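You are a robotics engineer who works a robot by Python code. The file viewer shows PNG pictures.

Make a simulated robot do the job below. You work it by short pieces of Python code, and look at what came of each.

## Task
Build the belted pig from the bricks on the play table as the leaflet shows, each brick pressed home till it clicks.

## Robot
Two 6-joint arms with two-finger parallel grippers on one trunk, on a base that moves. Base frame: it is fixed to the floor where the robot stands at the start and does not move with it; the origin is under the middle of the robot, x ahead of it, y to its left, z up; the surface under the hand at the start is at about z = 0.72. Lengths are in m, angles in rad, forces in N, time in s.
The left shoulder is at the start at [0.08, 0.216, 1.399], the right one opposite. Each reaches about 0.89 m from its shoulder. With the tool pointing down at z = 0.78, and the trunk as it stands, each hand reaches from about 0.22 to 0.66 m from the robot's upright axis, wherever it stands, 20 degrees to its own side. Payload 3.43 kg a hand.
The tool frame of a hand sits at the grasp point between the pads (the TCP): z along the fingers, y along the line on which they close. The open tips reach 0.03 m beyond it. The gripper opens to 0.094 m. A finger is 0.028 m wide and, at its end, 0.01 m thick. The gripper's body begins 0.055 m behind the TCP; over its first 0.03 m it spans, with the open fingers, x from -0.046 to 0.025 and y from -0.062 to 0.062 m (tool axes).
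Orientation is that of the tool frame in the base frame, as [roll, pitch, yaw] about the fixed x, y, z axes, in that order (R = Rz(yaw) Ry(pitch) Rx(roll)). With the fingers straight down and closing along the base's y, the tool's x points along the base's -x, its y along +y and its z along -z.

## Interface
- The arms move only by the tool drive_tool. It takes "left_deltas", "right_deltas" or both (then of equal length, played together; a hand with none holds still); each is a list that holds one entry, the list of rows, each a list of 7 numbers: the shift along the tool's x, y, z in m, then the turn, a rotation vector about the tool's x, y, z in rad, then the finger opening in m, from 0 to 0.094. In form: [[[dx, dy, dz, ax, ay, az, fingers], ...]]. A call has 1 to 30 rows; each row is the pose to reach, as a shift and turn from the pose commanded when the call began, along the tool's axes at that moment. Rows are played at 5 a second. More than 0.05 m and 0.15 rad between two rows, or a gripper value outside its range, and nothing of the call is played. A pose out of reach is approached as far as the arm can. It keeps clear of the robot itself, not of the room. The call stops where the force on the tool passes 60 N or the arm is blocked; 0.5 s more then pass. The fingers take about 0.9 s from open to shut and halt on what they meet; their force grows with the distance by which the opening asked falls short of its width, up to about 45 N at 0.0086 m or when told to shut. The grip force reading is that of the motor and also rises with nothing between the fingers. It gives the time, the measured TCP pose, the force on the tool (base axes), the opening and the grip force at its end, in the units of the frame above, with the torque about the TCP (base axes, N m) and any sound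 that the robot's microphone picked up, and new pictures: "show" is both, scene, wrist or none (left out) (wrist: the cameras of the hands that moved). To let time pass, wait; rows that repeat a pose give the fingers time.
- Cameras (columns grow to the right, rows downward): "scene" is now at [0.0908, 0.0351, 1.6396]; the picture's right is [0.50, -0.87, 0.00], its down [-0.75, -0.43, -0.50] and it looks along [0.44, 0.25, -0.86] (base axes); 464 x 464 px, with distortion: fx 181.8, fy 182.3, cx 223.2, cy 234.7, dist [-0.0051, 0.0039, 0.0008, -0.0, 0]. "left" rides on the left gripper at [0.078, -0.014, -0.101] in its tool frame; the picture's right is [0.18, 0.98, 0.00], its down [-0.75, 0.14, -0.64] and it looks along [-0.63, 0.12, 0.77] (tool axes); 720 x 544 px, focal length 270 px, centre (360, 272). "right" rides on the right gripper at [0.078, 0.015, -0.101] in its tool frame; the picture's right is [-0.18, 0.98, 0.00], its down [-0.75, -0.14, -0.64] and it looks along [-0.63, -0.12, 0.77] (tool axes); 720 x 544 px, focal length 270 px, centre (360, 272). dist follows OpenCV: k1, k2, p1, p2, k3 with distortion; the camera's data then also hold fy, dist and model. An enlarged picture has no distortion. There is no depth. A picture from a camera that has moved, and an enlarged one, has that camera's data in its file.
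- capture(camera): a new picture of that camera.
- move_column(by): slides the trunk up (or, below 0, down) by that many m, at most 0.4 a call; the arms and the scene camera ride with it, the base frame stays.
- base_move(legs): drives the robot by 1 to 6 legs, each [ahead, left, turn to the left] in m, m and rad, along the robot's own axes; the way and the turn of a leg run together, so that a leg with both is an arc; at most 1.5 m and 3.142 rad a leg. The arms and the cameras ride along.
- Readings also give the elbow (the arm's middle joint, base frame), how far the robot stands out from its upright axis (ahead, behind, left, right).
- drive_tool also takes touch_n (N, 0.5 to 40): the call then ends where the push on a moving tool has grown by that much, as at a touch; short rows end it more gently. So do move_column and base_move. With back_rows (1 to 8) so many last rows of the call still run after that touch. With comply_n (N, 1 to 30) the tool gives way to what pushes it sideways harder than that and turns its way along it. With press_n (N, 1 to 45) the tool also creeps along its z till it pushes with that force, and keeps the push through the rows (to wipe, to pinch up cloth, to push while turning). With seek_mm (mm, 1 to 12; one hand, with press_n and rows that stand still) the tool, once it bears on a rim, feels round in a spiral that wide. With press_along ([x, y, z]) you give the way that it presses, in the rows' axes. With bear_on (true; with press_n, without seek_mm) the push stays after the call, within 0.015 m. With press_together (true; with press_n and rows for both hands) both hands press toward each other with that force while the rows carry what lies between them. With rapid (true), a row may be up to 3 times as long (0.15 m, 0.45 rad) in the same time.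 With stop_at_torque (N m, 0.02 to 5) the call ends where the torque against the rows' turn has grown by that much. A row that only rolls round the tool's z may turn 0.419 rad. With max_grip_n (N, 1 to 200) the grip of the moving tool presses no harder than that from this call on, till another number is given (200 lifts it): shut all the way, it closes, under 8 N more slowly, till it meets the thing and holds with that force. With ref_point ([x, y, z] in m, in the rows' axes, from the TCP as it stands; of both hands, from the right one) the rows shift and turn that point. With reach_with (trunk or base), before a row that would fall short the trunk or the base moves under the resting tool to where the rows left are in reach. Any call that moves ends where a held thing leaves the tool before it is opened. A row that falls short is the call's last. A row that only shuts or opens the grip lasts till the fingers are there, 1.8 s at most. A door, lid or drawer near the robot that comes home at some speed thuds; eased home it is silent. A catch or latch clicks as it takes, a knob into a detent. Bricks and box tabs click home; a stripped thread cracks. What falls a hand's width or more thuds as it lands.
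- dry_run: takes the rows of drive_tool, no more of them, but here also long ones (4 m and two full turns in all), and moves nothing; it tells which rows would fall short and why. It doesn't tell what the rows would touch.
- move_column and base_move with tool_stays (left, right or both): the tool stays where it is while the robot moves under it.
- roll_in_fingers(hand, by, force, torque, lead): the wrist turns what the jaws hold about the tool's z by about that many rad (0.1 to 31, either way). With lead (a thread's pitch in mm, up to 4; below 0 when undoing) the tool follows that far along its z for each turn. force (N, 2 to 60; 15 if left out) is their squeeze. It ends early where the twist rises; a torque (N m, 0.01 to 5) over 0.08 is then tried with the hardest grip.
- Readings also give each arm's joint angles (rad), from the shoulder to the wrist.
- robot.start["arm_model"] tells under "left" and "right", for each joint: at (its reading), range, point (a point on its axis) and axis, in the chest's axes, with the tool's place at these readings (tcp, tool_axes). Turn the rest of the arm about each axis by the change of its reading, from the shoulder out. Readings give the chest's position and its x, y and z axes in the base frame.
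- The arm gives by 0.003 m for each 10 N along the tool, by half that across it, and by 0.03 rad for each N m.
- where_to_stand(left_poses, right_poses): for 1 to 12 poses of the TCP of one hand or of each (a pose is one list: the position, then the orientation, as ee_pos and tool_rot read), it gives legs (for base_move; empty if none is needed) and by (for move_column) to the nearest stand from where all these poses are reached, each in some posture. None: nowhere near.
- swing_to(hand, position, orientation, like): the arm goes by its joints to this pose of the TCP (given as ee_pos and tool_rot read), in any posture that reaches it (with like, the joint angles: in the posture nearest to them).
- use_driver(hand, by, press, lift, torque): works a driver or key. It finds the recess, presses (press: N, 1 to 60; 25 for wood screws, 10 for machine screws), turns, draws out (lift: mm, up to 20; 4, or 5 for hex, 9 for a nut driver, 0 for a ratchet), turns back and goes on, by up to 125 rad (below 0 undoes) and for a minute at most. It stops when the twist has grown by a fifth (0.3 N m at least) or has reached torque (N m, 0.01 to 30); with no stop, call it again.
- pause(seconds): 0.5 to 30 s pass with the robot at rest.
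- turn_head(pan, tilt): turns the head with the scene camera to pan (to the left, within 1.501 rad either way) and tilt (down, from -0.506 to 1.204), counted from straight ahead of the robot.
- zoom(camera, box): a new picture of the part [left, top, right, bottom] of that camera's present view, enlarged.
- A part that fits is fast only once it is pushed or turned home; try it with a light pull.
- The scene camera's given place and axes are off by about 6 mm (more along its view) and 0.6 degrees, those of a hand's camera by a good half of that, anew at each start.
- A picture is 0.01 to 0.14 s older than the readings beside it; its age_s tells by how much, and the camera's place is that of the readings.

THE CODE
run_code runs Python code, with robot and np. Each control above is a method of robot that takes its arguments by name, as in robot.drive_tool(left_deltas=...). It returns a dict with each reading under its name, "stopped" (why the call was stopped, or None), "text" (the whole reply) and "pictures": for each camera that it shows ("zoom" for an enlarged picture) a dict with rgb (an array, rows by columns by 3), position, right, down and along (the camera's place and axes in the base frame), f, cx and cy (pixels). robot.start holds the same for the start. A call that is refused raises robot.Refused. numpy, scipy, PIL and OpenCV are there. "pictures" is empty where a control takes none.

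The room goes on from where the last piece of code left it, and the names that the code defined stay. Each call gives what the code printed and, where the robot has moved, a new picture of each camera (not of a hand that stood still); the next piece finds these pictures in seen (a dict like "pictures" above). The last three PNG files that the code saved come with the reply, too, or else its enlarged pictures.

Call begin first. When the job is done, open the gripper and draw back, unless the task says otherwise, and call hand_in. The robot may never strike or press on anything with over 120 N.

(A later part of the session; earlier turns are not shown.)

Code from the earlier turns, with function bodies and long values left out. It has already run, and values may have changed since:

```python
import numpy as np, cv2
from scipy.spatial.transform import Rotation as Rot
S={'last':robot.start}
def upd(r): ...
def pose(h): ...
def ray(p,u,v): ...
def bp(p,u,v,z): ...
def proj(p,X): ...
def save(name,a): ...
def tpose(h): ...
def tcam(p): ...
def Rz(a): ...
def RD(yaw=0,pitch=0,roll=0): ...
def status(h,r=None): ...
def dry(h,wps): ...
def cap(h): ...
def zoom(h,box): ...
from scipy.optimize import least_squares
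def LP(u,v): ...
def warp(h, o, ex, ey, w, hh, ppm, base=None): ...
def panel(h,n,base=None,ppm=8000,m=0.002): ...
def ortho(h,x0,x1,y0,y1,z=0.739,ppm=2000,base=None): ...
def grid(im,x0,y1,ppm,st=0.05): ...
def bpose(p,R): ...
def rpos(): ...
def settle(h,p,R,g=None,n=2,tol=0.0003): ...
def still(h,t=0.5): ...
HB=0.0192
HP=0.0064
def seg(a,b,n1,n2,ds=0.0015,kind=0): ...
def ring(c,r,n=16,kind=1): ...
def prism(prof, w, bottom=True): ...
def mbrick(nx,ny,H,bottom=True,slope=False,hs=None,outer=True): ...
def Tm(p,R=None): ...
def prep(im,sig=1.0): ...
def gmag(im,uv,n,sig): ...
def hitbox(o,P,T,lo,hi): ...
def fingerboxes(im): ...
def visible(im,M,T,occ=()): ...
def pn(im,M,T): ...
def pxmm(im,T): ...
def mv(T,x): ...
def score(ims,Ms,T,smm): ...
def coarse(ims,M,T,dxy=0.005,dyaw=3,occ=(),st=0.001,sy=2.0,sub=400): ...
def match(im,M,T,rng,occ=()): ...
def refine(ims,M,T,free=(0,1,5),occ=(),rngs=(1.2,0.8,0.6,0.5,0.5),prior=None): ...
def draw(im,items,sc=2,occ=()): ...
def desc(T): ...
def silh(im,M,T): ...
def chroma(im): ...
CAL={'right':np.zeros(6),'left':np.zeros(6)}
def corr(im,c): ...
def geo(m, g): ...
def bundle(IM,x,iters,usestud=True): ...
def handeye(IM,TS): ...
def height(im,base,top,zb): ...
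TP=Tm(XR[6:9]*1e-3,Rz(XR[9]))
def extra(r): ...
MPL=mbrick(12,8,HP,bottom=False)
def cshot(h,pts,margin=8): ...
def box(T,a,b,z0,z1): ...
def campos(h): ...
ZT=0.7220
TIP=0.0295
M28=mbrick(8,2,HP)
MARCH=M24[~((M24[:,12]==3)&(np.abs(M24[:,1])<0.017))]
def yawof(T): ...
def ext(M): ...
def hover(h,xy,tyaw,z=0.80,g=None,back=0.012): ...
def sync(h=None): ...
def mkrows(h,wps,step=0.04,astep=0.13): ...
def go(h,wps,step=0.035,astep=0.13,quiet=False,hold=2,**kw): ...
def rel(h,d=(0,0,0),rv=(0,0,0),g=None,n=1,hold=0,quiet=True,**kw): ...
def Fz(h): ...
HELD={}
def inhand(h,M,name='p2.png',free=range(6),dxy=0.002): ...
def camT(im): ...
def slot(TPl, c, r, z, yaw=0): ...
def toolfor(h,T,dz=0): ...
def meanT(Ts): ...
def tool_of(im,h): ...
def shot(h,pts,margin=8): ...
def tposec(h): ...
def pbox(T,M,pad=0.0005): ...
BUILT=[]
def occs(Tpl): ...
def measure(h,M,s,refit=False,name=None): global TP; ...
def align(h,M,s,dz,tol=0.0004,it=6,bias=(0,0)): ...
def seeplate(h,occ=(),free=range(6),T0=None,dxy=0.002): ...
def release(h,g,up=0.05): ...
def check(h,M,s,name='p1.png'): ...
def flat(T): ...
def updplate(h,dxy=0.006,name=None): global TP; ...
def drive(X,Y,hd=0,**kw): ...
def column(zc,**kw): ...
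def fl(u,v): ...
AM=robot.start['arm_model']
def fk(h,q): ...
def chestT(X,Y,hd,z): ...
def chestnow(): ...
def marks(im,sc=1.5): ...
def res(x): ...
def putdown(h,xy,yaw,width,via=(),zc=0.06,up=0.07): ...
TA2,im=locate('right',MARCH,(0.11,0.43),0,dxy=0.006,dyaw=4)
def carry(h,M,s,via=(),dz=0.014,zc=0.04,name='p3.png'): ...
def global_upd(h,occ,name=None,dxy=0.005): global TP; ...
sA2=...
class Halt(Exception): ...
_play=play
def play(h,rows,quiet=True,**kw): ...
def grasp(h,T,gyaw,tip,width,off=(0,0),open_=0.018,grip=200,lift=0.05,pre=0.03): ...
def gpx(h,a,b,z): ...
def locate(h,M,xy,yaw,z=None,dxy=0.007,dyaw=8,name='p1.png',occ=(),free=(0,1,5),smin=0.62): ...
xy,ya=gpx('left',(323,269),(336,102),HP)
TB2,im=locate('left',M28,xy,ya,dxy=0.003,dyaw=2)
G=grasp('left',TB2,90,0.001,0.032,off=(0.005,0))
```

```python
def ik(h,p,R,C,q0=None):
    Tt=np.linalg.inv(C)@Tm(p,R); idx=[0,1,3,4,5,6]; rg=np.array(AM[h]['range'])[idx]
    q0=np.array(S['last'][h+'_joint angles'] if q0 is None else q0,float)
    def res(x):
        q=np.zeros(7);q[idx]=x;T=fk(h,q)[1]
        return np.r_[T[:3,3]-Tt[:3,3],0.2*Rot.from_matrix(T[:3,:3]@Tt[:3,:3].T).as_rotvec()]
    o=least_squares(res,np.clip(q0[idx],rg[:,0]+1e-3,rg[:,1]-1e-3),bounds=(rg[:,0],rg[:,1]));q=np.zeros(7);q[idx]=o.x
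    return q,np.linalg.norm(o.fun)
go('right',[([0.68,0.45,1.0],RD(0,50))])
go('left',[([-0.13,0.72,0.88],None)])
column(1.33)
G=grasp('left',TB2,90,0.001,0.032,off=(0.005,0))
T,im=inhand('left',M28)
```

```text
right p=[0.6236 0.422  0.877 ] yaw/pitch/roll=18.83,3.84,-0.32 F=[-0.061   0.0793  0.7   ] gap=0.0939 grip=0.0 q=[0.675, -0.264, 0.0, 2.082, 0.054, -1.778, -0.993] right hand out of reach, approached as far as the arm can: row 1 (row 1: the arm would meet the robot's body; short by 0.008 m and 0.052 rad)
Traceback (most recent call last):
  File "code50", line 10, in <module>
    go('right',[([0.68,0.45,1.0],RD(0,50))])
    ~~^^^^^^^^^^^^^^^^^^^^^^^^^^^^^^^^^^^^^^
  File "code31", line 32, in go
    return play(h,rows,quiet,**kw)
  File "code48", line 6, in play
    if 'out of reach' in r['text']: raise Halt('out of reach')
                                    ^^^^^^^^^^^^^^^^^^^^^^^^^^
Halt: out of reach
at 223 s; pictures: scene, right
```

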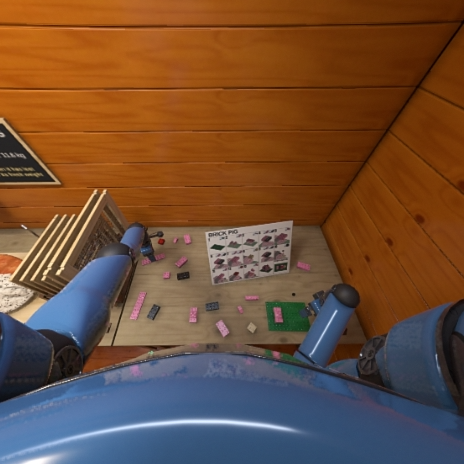

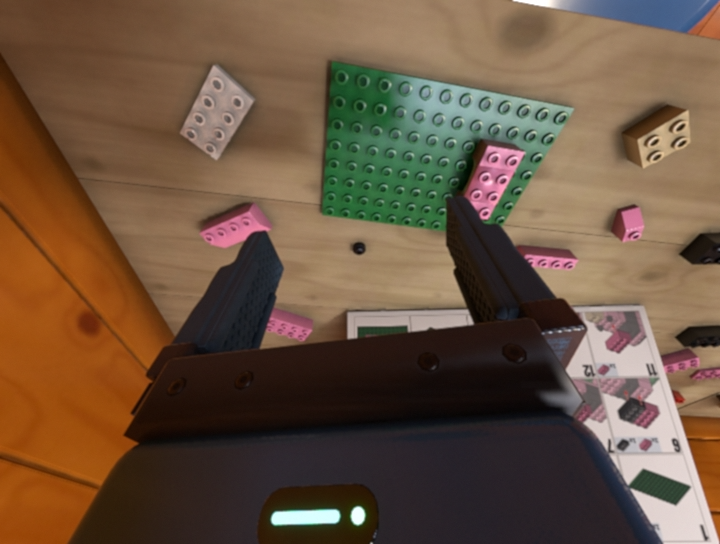

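```python
w=[([0.66,0.52,0.90],RD(5,10)),([0.69,0.60,1.02],RD(-10,40))]
print(dry('right',w)); go('right',w)
go('left',[([-0.13,0.72,0.88],None)])
column(1.33)
G=grasp('left',TB2,90,0.001,0.032,off=(0.005,0))
T,im=inhand('left',M28)
```

```text
every row is in reach
right p=[0.6879 0.6045 1.0206] yaw/pitch/roll=-9.82,39.94,-0.26 F=[ 0.0488 -0.7195 -0.4   ] gap=0.0939 grip=0.0 q=[0.641, 0.021, 0.0, 2.122, 0.29, -1.504, -0.391] 
left p=[-0.1284  0.7227  0.8771] yaw/pitch/roll=112.39,-0.17,-0.03 F=[ 0.1891 -0.7377  0.8   ] gap=0.0498 grip=0.0 q=[0.309, 0.546, 0.0, 1.061, 0.003, -1.606, 1.653] 
chest 1.3291 
left p=[-0.145   0.7314  0.7531] yaw/pitch/roll=112.79,0.17,-0.02 F=[-0.1037  0.2987  1.6   ] gap=0.0307 grip=44.7 q=[0.332, 0.658, 0.0, 0.686, -0.003, -1.344, 1.639] 
left p=[-0.1462  0.7314  0.8027] yaw/pitch/roll=112.79,0.11,0.09 F=[-0.7743 -0.4696  0.    ] gap=0.0307 grip=45.1 q=[0.335, 0.602, 0.0, 0.944, -0.002, -1.548, 1.635] 
in hand mm [-151.25  728.89  771.84] rpy [-0.05  0.34 22.38] | in tool [-6.03  0.75 30.37] score 0.75 n 428 rms 0.117
at 235 s; pictures: scene, right, left, p2.png
```

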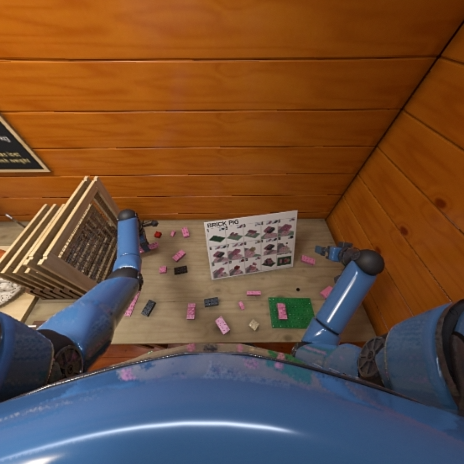

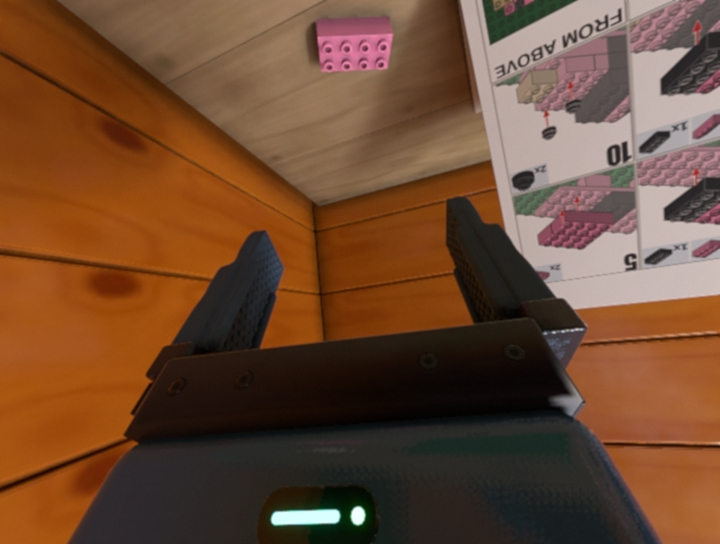

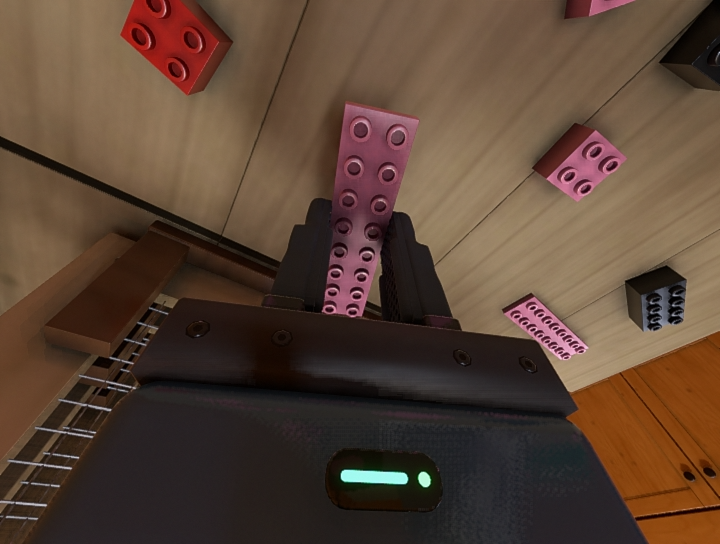

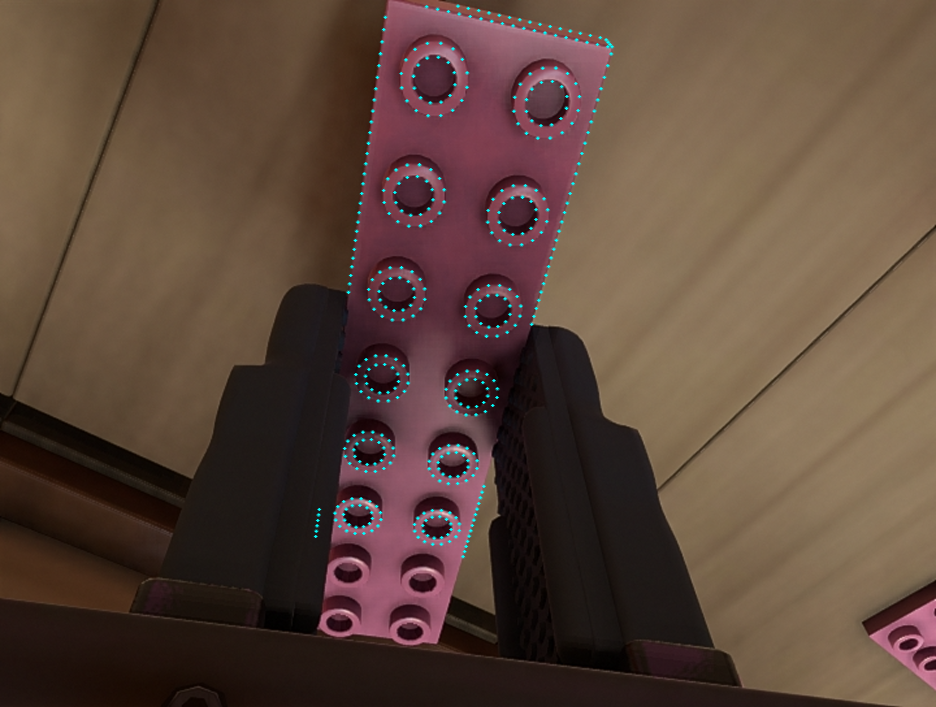

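```python
TB2=putdown('left',(0.285,0.535),8,0.032,via=[([-0.10,0.68,0.83],None),([0.02,0.53,0.82],RD(100))])
go('left',[([0.05,0.52,0.82],RD(40)),([-0.15,0.49,0.80],RD(-4),0.06)])
```

```text
left p=[0.2904 0.5353 0.7533] yaw/pitch/roll=98.30,-0.17,-0.32 F=[-0.0731 -0.5609  1.1   ] gap=0.0307 grip=44.5 q=[-0.667, 0.161, 0.0, 1.466, -0.003, -1.62, 2.382] stopped in row 9 (left hand): the force on the tool changed by as much as was asked; the commanded pose now lies on the row's line, as far along as the tool got
left p=[-0.1518  0.4884  0.8017] yaw/pitch/roll=-3.92,-0.23,-0.26 F=[-0.0975 -0.2012 -1.2   ] gap=0.0598 grip=0.1 q=[0.592, -0.047, 0.0, 1.866, 0.002, -1.822, -0.658]
at 249 s; pictures: scene, left
```

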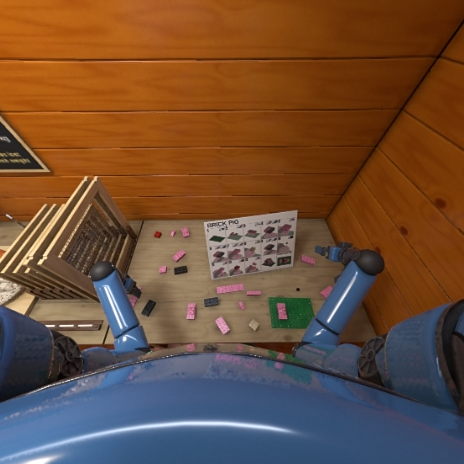

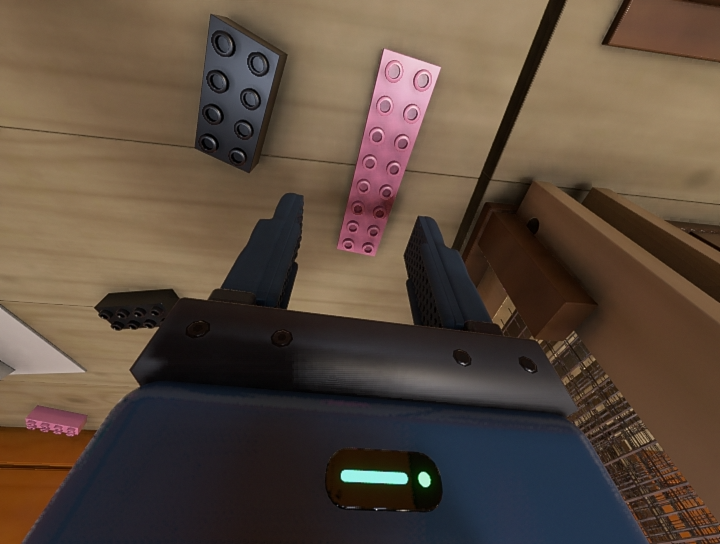

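```python
xy,ya=gpx('left',(356,254),(412,57),HP);print(xy,ya)
TB1,im=locate('left',M28,xy,ya,dxy=0.003,dyaw=2)
G=grasp('left',TB1,90,0.001,0.032,off=(0.0,0),lift=0.04)
T,im=inhand('left',M28,name=None)
TB1=putdown('left',(0.03,0.485),-90,0.032,zc=0.04,up=0.05)
go('left',[([-0.05,0.55,0.83],None)])
```

```text
[-0.1648  0.4755] -96.94386403887077
located mm [-165.11  475.02  721.92] rpy [  0.     0.   -97.39] score 0.87/0.91 n 666 rms 0.127
left p=[-0.1628  0.4736  0.7524] yaw/pitch/roll=-7.53,-0.23,-0.15 F=[-0.1037  0.2987  0.4   ] gap=0.0305 grip=45.2 q=[0.644, -0.07, 0.0, 1.731, 0.0, -1.667, -0.771] 
left p=[-0.1615  0.4741  0.7918] yaw/pitch/roll=-7.53,-0.23,-0.15 F=[ 0.378   0.1647 -0.6   ] gap=0.0305 grip=45.4 q=[0.641, -0.07, 0.0, 1.854, 0.0, -1.789, -0.768] 
in hand mm [-161.95  476.71  762.24] rpy [  0.15   0.47 -97.93] | in tool [-1.98  0.71 30.05] score 0.86 n 434 rms 0.106
left p=[0.0316 0.4828 0.7536] yaw/pitch/roll=0.84,-0.23,-0.26 F=[ 0.1829 -0.2378  1.4   ] gap=0.0305 grip=44.9 q=[0.014, -0.223, 0.0, 1.878, 0.003, -1.658, 0.002] stopped in row 8 (left hand): the force on the tool changed by as much as was asked; the commanded pose now lies on the row's line, as far along as the tool got
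left p=[-0.0527  0.5478  0.8297] yaw/pitch/roll=0.89,-0.57,-0.15 F=[ 0.6463 -0.5121 -0.2   ] gap=0.0496 grip=0.1 q=[0.25, 0.01, 0.0, 1.888, 0.0, -1.911, -0.234]
at 264 s; pictures: scene, left, p1.png
```

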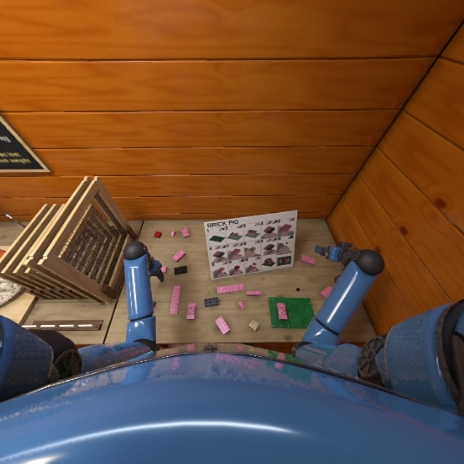

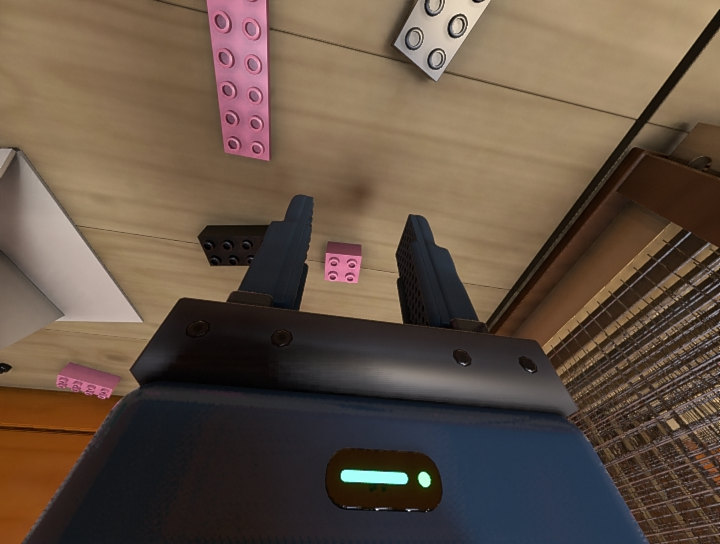

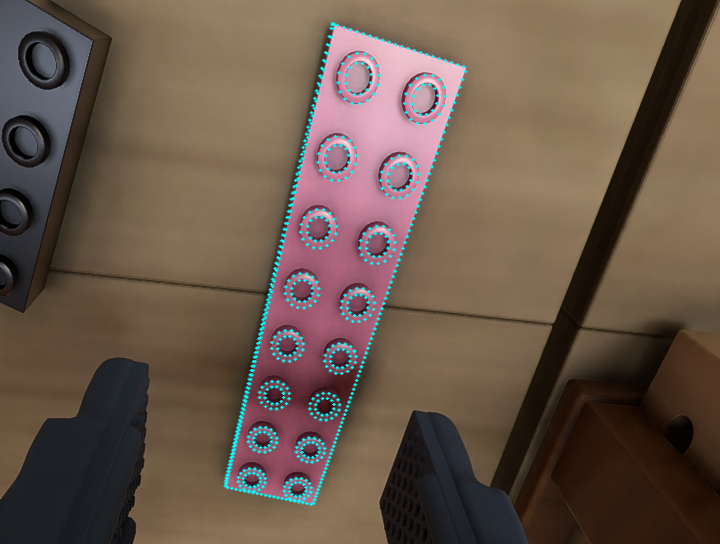

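```python
column(1.385)
drive(0.20,0.04)
w=[([-0.14,0.36,0.88],RD(0),0.094),([-0.30,0.29,0.90],RD(30))]
print(dry('left',w)); go('left',w)
go('right',[([0.56,0.45,0.90],RD(0,10),0.094)],quiet=True)
w=[([0.40,0.44,0.85],RD(30),0.094),([0.10,0.43,0.81],RD(90))]
print(dry('right',w+[([0.11,0.43,0.757],RD(90))]));go('right',w)
TA2,im=locate('right',MARCH,(0.112,0.429),0.6,dxy=0.004,dyaw=2)
G=grasp('right',TA2,90,0.007,0.064)
T,im=inhand('right',MARCH)
carry('right',MARCH,sA2,via=[([0.15,0.43,0.83],None)])
```

```text
chest 1.3834 
base [ 0.1997  0.0404 -0.1146] 
every row is in reach
left p=[-0.2997  0.2876  0.9006] yaw/pitch/roll=29.83,0.23,-0.09 F=[-0.311   0.8962 -0.9   ] gap=0.0938 grip=0.0 q=[1.04, -0.044, 0.0, 1.998, 0.003, -1.951, -0.518] 
every row is in reach
right p=[0.0995 0.4279 0.8083] yaw/pitch/roll=90.27,0.11,-0.26 F=[-0.8414  0.1097 -0.3   ] gap=0.0939 grip=0.1 q=[-0.796, 0.243, 0.0, 1.354, -0.002, -1.593, -0.78] 
located mm [111.78 428.34 721.48] rpy [0.  0.  0.6] score 0.90/0.91 n 367 rms 0.130
right p=[0.1119 0.4285 0.7601] yaw/pitch/roll=90.62,0.06,-0.15 F=[-0.5182 -0.1464  1.4   ] gap=0.0623 grip=45.3 q=[-0.777, 0.241, 0.0, 1.204, -0.002, -1.443, -0.805] 
right p=[0.1124 0.43   0.8087] yaw/pitch/roll=90.62,0.06,-0.15 F=[ 0.9207 -0.0487 -0.3   ] gap=0.0623 grip=44.8 q=[-0.773, 0.216, 0.0, 1.393, -0.002, -1.609, -0.81] 
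in hand mm [111.75 429.54 770.48] rpy [-0.    0.15  0.74] | in tool [-1.06  0.09 38.53] score 0.85 n 327 rms 0.102
plate mm [554.94 429.49 721.55] rpy [ 0.04  0.   -0.75] 1422 0.162
right p=[0.5735 0.4293 0.7815] yaw/pitch/roll=89.30,0.00,-0.03 F=[-0.0671  0.5792 -0.9   ] gap=0.0623 grip=45.4 q=[0.469, -0.016, 0.0, 1.592, 0.0, -1.576, -2.028]
at 287 s; pictures: scene, right, left, p1.png, p2.png, p3.png
```

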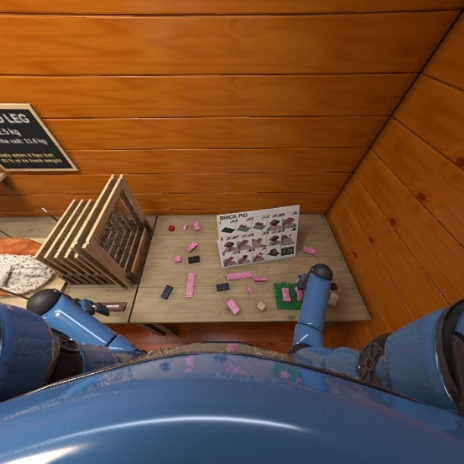

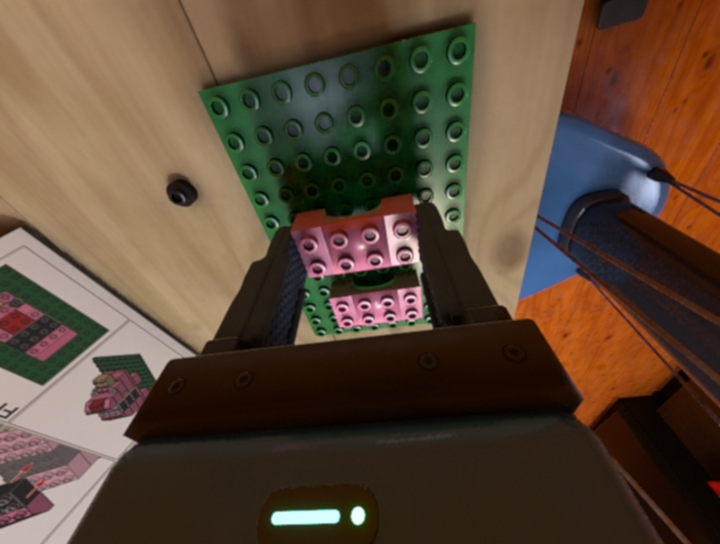

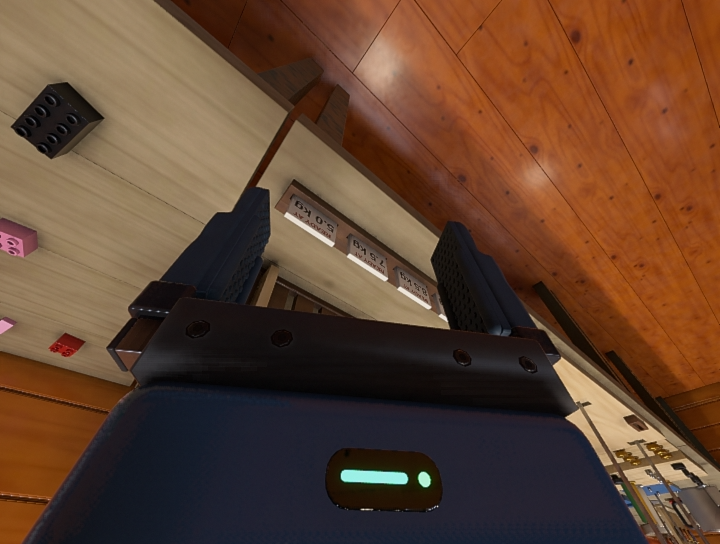

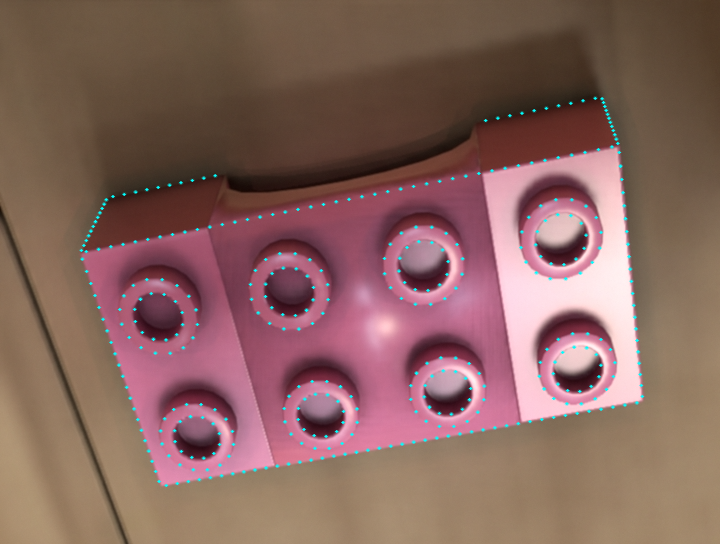

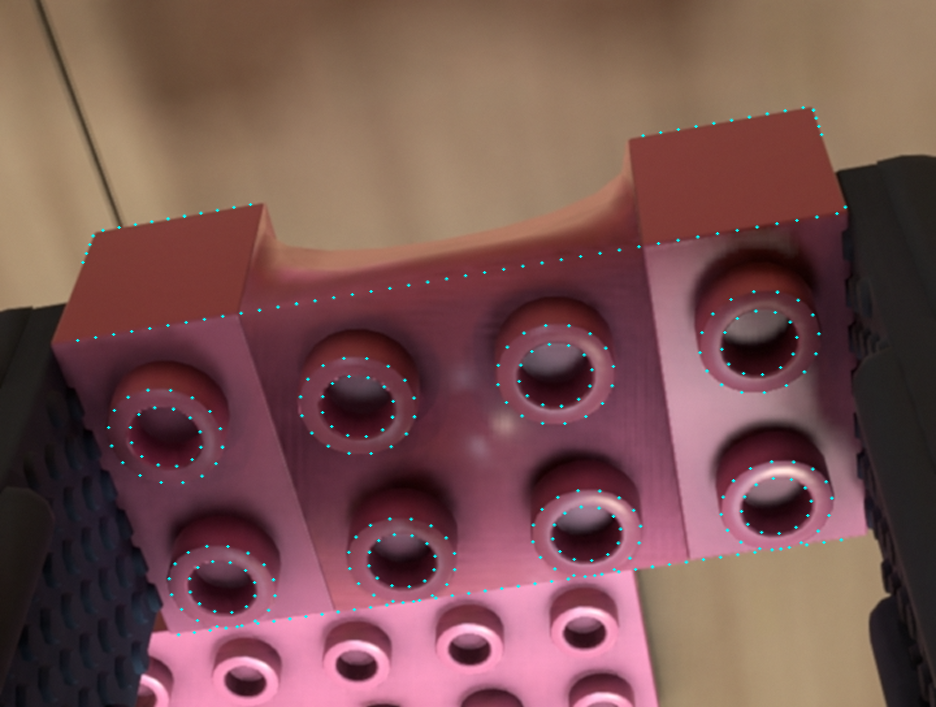

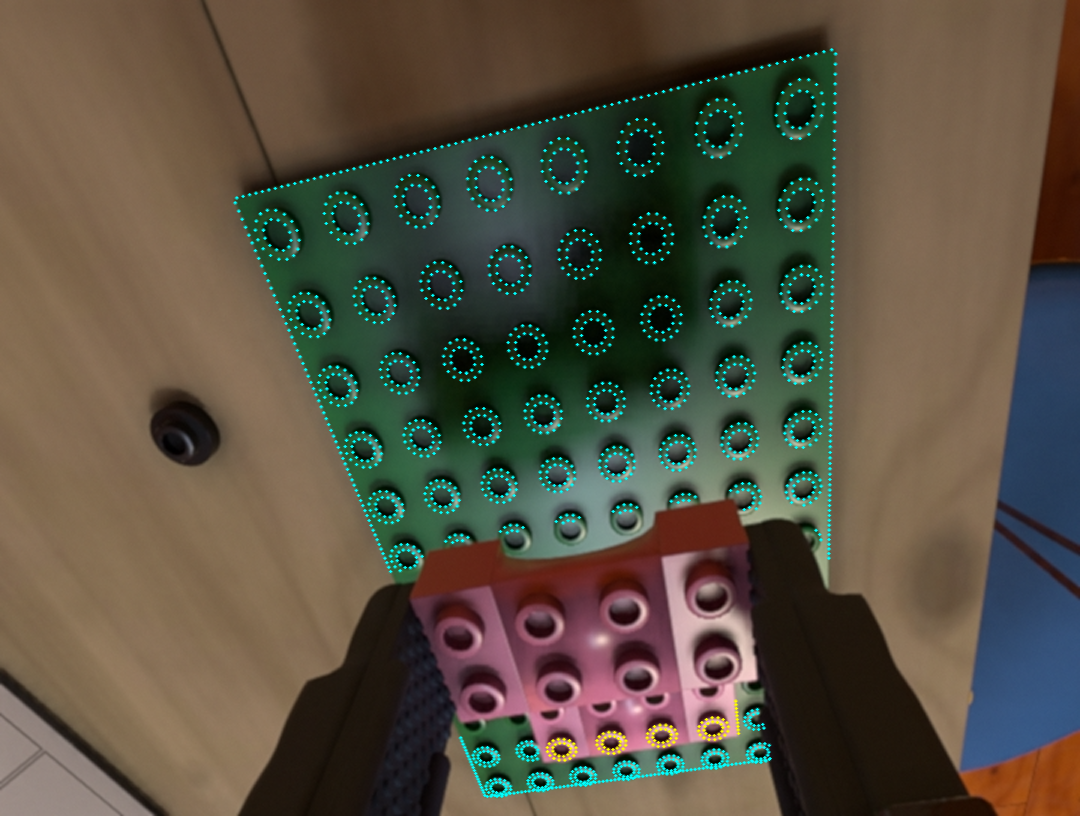

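```python
def align(h,M,s,dz,tol=0.0005,it=5,bias=(0,0)):
    global TP
    for i in range(it+1):
        E,T,Tb,inf=measure(h,M,s)
        W=slot(T,*s);W[:3,3]+=[bias[0],bias[1],dz]
        d=W[:3,3]-Tb[:3,3];rv=Rot.from_matrix(W[:3,:3]@Tb[:3,:3].T).as_rotvec()
        print('  off',desc(E),'n',inf['n'],'%.3f'%inf['rms'],'plate',np.round(T[:3,3]*1e3,1),round(yawof(T),2))
        if np.abs(d[:2]).max()>0.006 or np.abs(rv).max()>0.06: raise Halt('large error')
        if i==it or (np.abs(d[:2]).max()<tol and abs(d[2])<0.0012 and abs(rv[2])<0.005 and np.abs(rv[:2]).max()<0.010): break
        k=1 if (i==0 or np.abs(d).max()>0.0015) else 0.7
        rel(h,d*k,rv*(np.abs(rv)>0.004),n=max(2,int(np.abs(d).max()/0.004)+1),hold=3)
    return E
def touchdown(h,M,s,d=0.008,tn=4):
    r=rel(h,(0,0,-d),n=12,touch_n=tn,quiet=False)
    E,T,Tb,inf=measure(h,M,s);print('touch',desc(E)); return E
def press(h,M,s,F=25,hold=9,**kw):
    r=rel(h,n=1,hold=hold,press_n=F,quiet=False,**kw)
    E,T,Tb,inf=measure(h,M,s,refit=True);print('pressed',desc(E)); return E,'click' in r['text']
align('right',MARCH,sA2,0.007)
E=touchdown('right',MARCH,sA2)
if np.abs(E[:2,3]).max()<0.0007: E,ck=press('right',MARCH,sA2,20)
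save('p1.png',cap('right')['rgb'][100:350,200:520])
```

```text
off mm [ 1.07  1.59 14.9 ] rpy [-0.05  0.04 -0.09] n 1063 0.147 plate [556.2 427.8 721.6] -0.58
  off mm [-0.06 -0.34  6.48] rpy [ 0.03  0.03 -0.09] n 1073 0.148 plate [555.  427.9 722.6] -0.72
right p=[0.5719 0.43   0.7704] yaw/pitch/roll=89.30,0.00,-0.15 F=[ 0.2195  0.0427 -0.5   ] gap=0.0623 grip=44.6 q=[0.466, -0.019, 0.0, 1.562, 0.002, -1.543, -2.023] stopped in row 8 (right hand): the force on the tool changed by as much as was asked; the commanded pose now lies on the row's line, as far along as the tool got
touch mm [-1.2   0.22  4.12] rpy [ 0.1  -0.01 -0.08]
at 291 s; pictures: scene, right, p1.png
```

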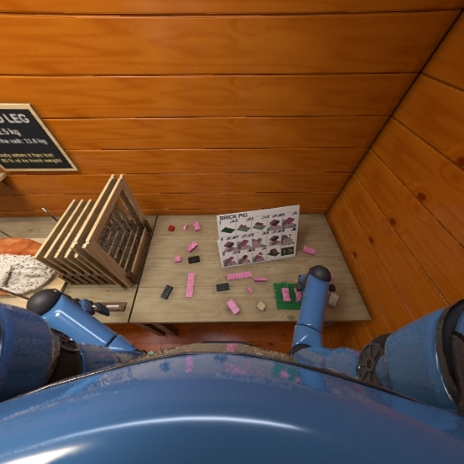

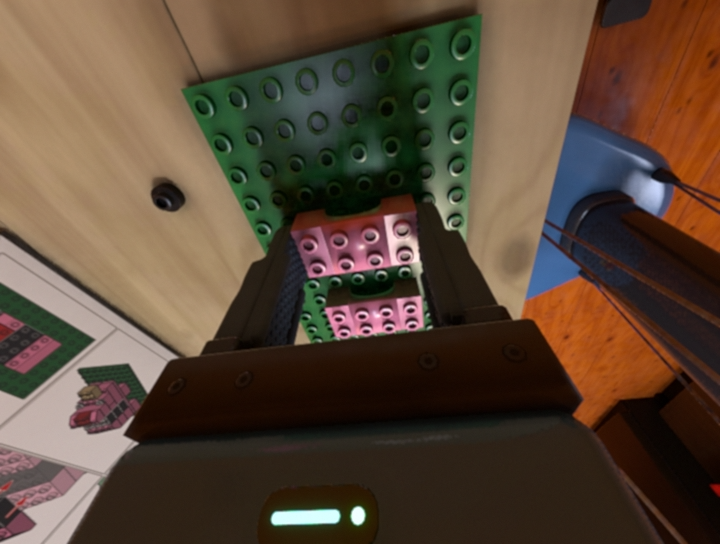

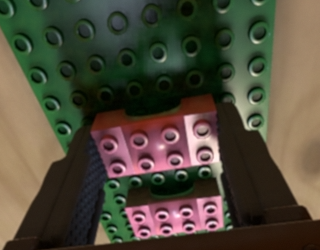

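```python
E,ck=press('right',MARCH,sA2,5,hold=7)
save('p1.png',cap('right')['rgb'][100:350,200:520])
```

```text
right p=[0.5718 0.4297 0.7704] yaw/pitch/roll=89.24,-0.06,-0.15 F=[ 0.1343 -1.1584  4.4   ] gap=0.0623 grip=44.8 q=[0.466, -0.019, 0.0, 1.56, 0.0, -1.539, -2.023] 
in hand mm [570.68 427.4  733.7 ] rpy [-0.07 -0.06 -0.77] | in tool [-0.87  0.17 38.14] score 0.80 n 341 rms 0.119
pressed mm [-1.02 -0.23  4.43] rpy [ 0.11 -0.11 -0.06]
at 292 s; pictures: scene, p1.png
```

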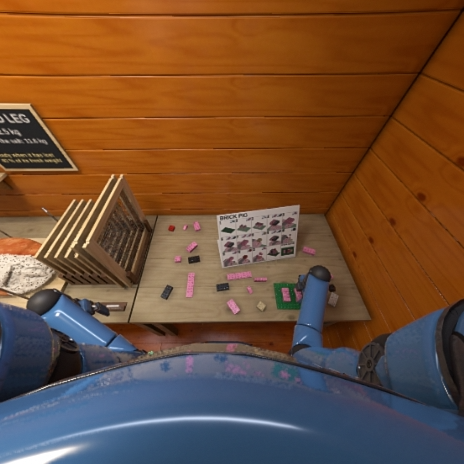

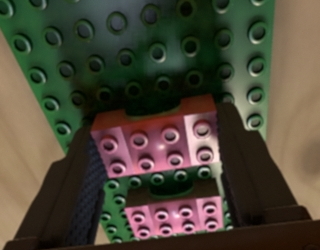

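```python
E,ck=press('right',MARCH,sA2,12,hold=7)
save('p1.png',cap('right')['rgb'][100:350,200:520])
```

```text
right p=[0.5718 0.4298 0.7703] yaw/pitch/roll=89.19,-0.34,-0.15 F=[-0.4815 -1.506  11.7   ] gap=0.0623 grip=44.9 q=[0.464, -0.016, 0.0, 1.557, -0.003, -1.538, -2.021] 
in hand mm [570.37 429.84 733.19] rpy [ 0.   -0.27 -0.62] | in tool [-0.84  0.18 38.13] score 0.93 n 342 rms 0.125
pressed mm [-0.94 -0.18  4.4 ] rpy [ 0.06 -0.35 -0.06]
at 294 s; pictures: scene, p1.png
```

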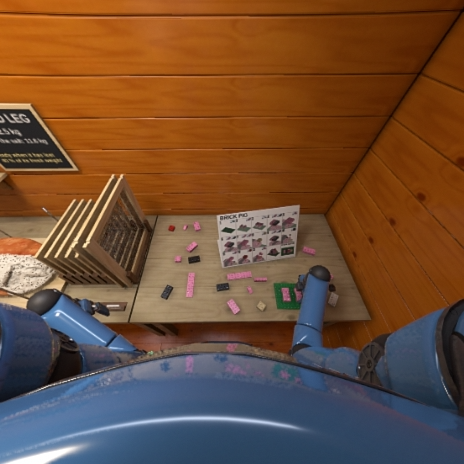

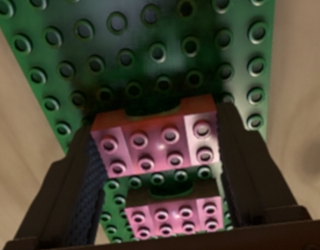

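```python
E,ck=press('right',MARCH,sA2,20,hold=5,seek_mm=2.5)
global_upd('right',[pbox(Tm(*tposec('right'))@HELD['right'],MARCH)],name='p1.png')
```

```text
right p=[0.5731 0.4288 0.7674] yaw/pitch/roll=89.59,0.29,-0.26 F=[0.8108 0.75   3.1   ] gap=0.0623 grip=44.8 q=[0.473, -0.014, 0.0, 1.543, 0.007, -1.529, -2.04] the right tool went since the first touch: [0.0017, -0.0009, -0.0041] | heard: click | stopped in row 6 (right hand): it sank and bears again, or is held from two sides; the commanded pose is now the measured one
in hand mm [572.04 428.87 728.67] rpy [ 0.04  0.31 -0.22] | in tool [-0.88  0.16 38.21] score 0.94 n 339 rms 0.132
pressed mm [-0.06  0.    0.26] rpy [0.16 0.21 0.05]
plate mm [556.09 428.92 722.04] rpy [-0.11  0.1  -0.27] 1062 0.155
at 306 s; pictures: scene, right, p1.png
```

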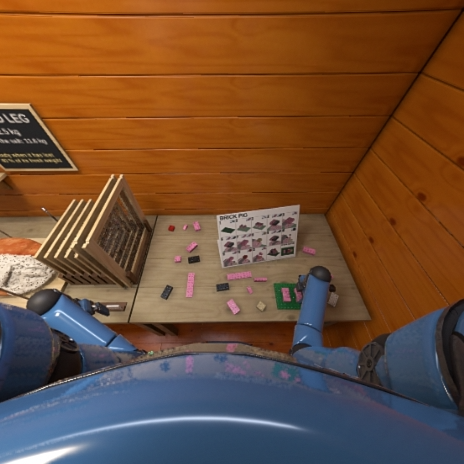

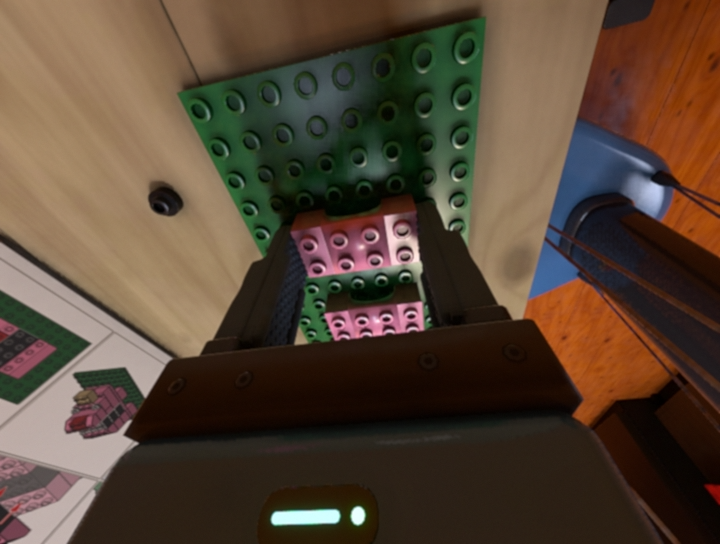

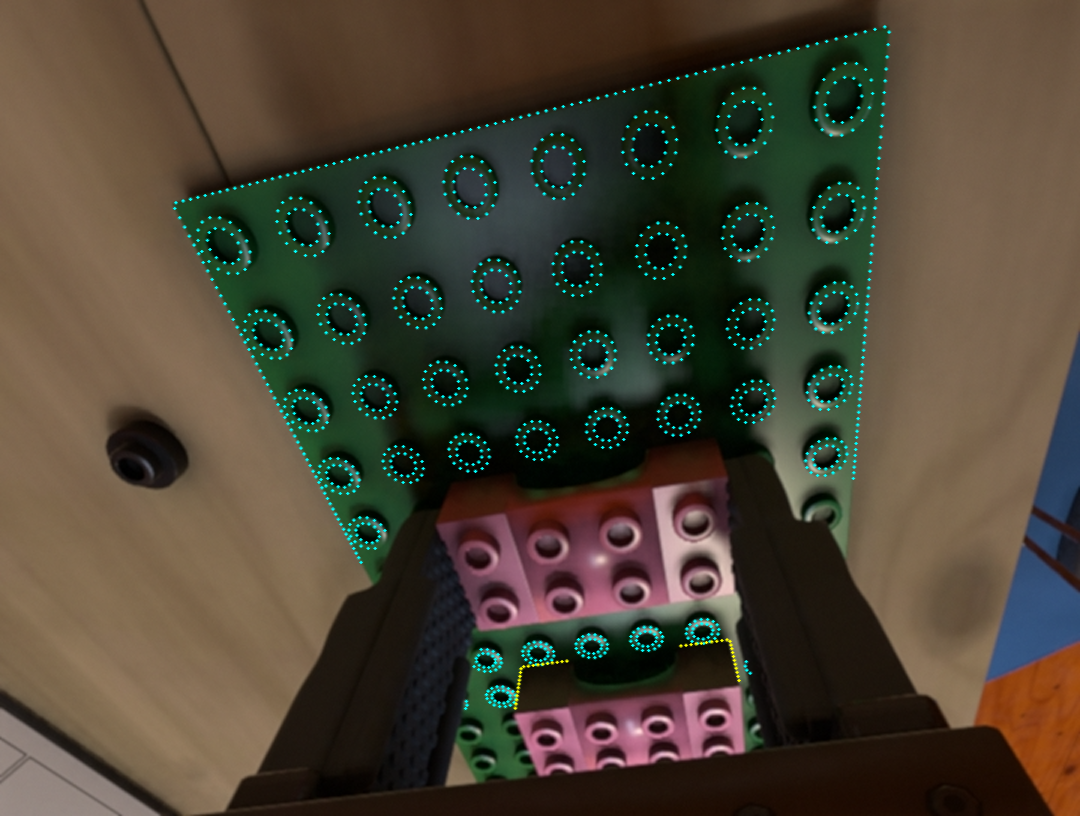

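```python
release('right',0.078); BUILT.append(('arch2',MARCH,sA2))
global_upd('right',[],name='p3.png')
go('right',[([0.45,0.48,0.83],None,0.06),([0.275,0.535,0.80],RD(98))])
TB2,im=locate('right',M28,(0.285,0.535),8,dxy=0.004,dyaw=2)
G=grasp('right',TB2,90,0.001,0.032,off=(-0.016,0))
T,im=inhand('right',M28)
sB1=(5.5,4.5,HB,0)
carry('right',M28,sB1,via=[([0.30,0.52,0.83],None)])
```

```text
right p=[0.5739 0.4281 0.7651] yaw/pitch/roll=89.59,0.29,-0.26 F=[ 0.0731  0.5609 -0.4   ] gap=0.0784 grip=0.0 q=[0.473, -0.014, 0.0, 1.539, 0.005, -1.525, -2.04] 
right p=[0.5751 0.4298 0.8156] yaw/pitch/roll=89.59,0.29,-0.26 F=[-0.2622  0.1768 -0.9   ] gap=0.0784 grip=0.2 q=[0.478, -0.021, 0.0, 1.705, 0.007, -1.681, -2.044] 
plate mm [557.56 428.51 722.92] rpy [-0.09  0.03 -0.23] 1664 0.162
right p=[0.2758 0.5335 0.799 ] yaw/pitch/roll=98.30,0.06,0.03 F=[0.5486 0.9268 0.3   ] gap=0.0604 grip=0.1 q=[-0.323, 0.236, 0.0, 1.339, 0.0, -1.573, -1.395] 
located mm [285.27 533.64 721.89] rpy [0.   0.   8.41] score 0.89/0.91 n 608 rms 0.107
right p=[0.2693 0.5316 0.7537] yaw/pitch/roll=98.30,0.06,0.15 F=[0.5365 0.2866 1.5   ] gap=0.0307 grip=45.1 q=[-0.342, 0.264, 0.0, 1.15, 0.0, -1.415, -1.375] 
right p=[0.2697 0.5318 0.8009] yaw/pitch/roll=98.30,0.06,0.03 F=[ 0.2256 -0.4573 -1.3   ] gap=0.0307 grip=45.2 q=[-0.342, 0.234, 0.0, 1.346, 0.0, -1.58, -1.375] 
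in hand mm [286.34 533.56 770.65] rpy [-0.31  0.38  8.47] | in tool [16.91  0.06 31.61] score 0.87 n 529 rms 0.113
plate mm [556.89 428.95 721.88] rpy [ 0.21 -0.01 -0.3 ] 1092 0.136
right p=[0.539  0.4443 0.7932] yaw/pitch/roll=89.70,-0.40,-0.44 F=[ 0.3414 -0.1158  1.    ] gap=0.0301 grip=44.8 q=[0.36, -0.028, 0.0, 1.644, -0.005, -1.607, -1.925]
at 322 s; pictures: scene, right, p1.png, p2.png, p3.png
```

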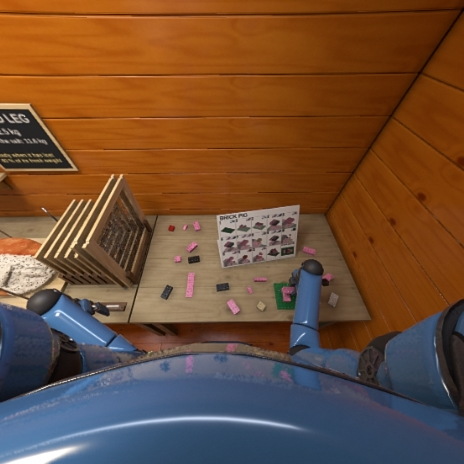

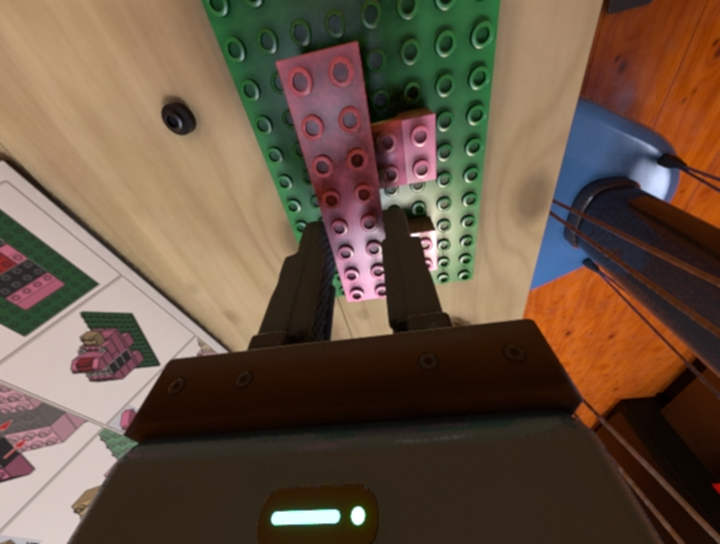

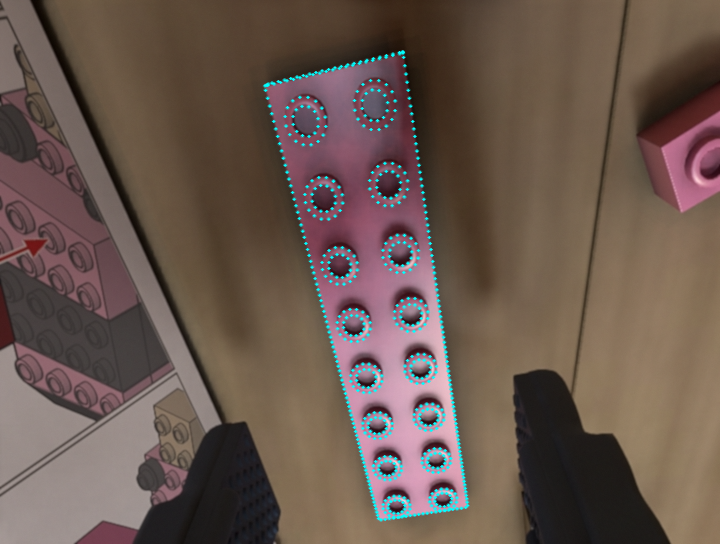

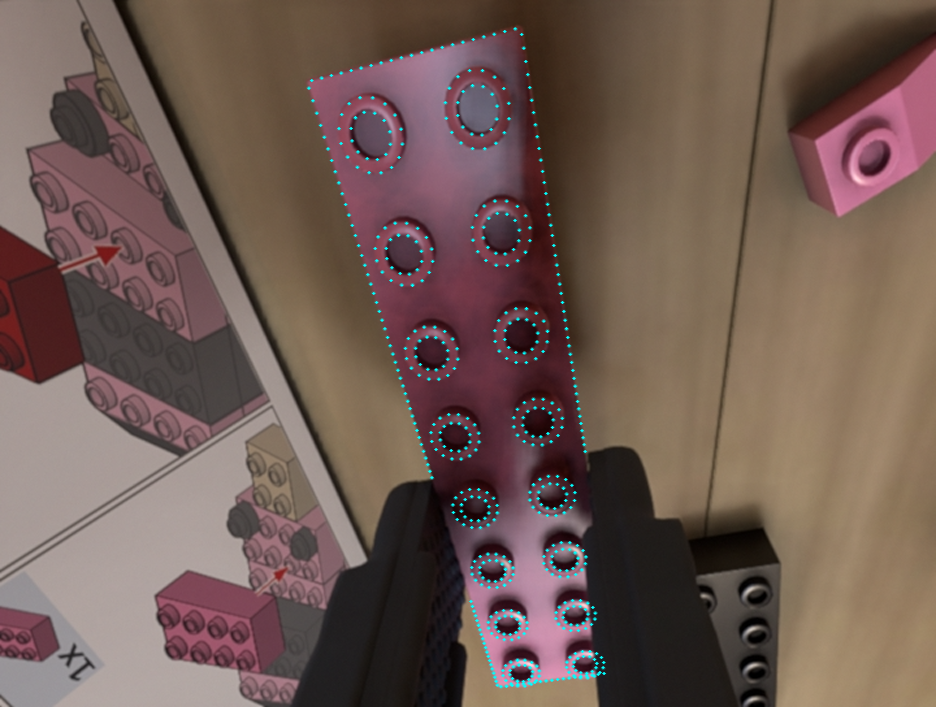

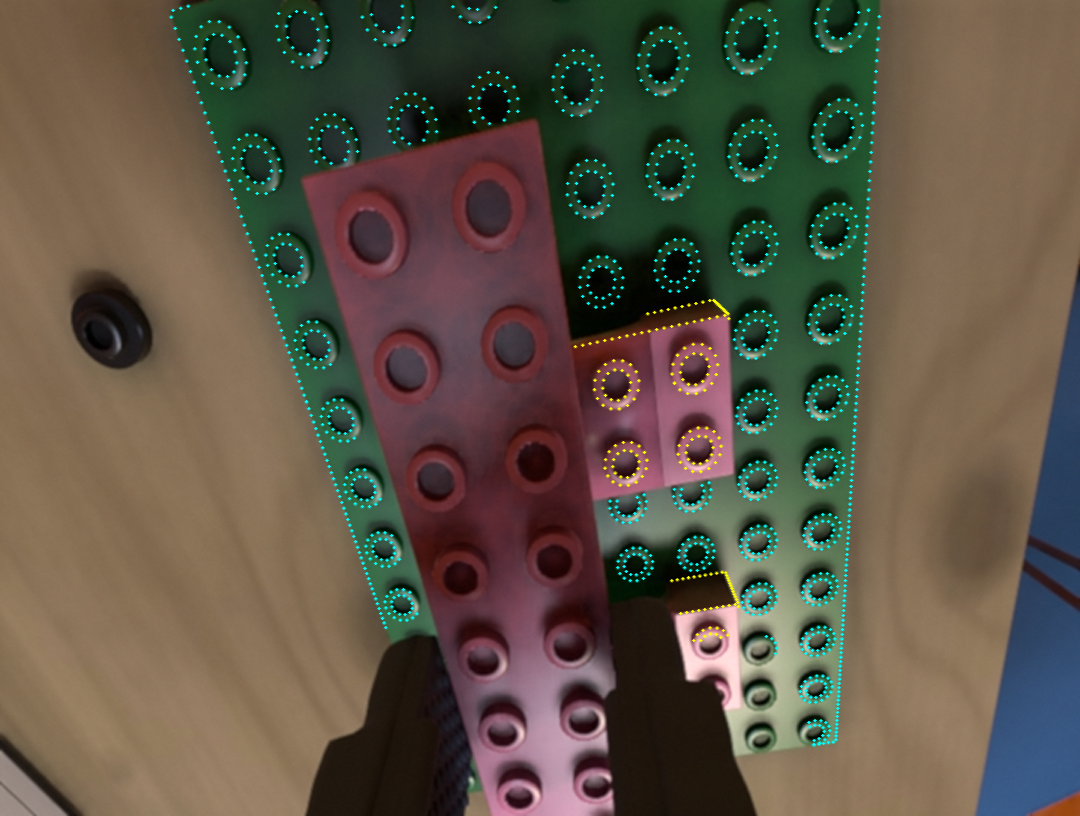

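```python
T,im=inhand('right',M28,dxy=0.001)
align('right',M28,sB1,0.007)
E=touchdown('right',M28,sB1)
```

```text
in hand mm [556.42 442.93 760.95] rpy [0.27 0.14 0.59] | in tool [17.17 -0.71 32.44] score 0.63 n 266 rms 0.153
  off mm [-0.   -0.44 13.95] rpy [0.19 0.04 0.86] n 986 0.127 plate [556.3 427.4 721.4] -0.27
  off mm [-0.05  0.53  7.34] rpy [ 0.21  0.05 -0.03] n 995 0.130 plate [556.7 428.1 721.9] -0.34
  off mm [-0.02  0.67  7.45] rpy [ 0.17  0.05 -0.01] n 991 0.129 plate [556.7 428.  721.9] -0.35
  off mm [-0.08  0.16  6.95] rpy [ 0.19  0.04 -0.03] n 1000 0.127 plate [556.7 428.  721.9] -0.34
right p=[0.5385 0.4456 0.7845] yaw/pitch/roll=88.79,-0.40,-0.21 F=[-0.4451  0.4146 -1.1   ] gap=0.0301 grip=44.8 q=[0.36, -0.021, 0.0, 1.606, -0.005, -1.578, -1.909] stopped in row 8 (right hand): the force on the tool changed by as much as was asked; the commanded pose now lies on the row's line, as far along as the tool got
touch mm [-0.11  1.12  4.47] rpy [-0.2   0.14  0.54]
at 327 s; pictures: scene, right, p2.png
```

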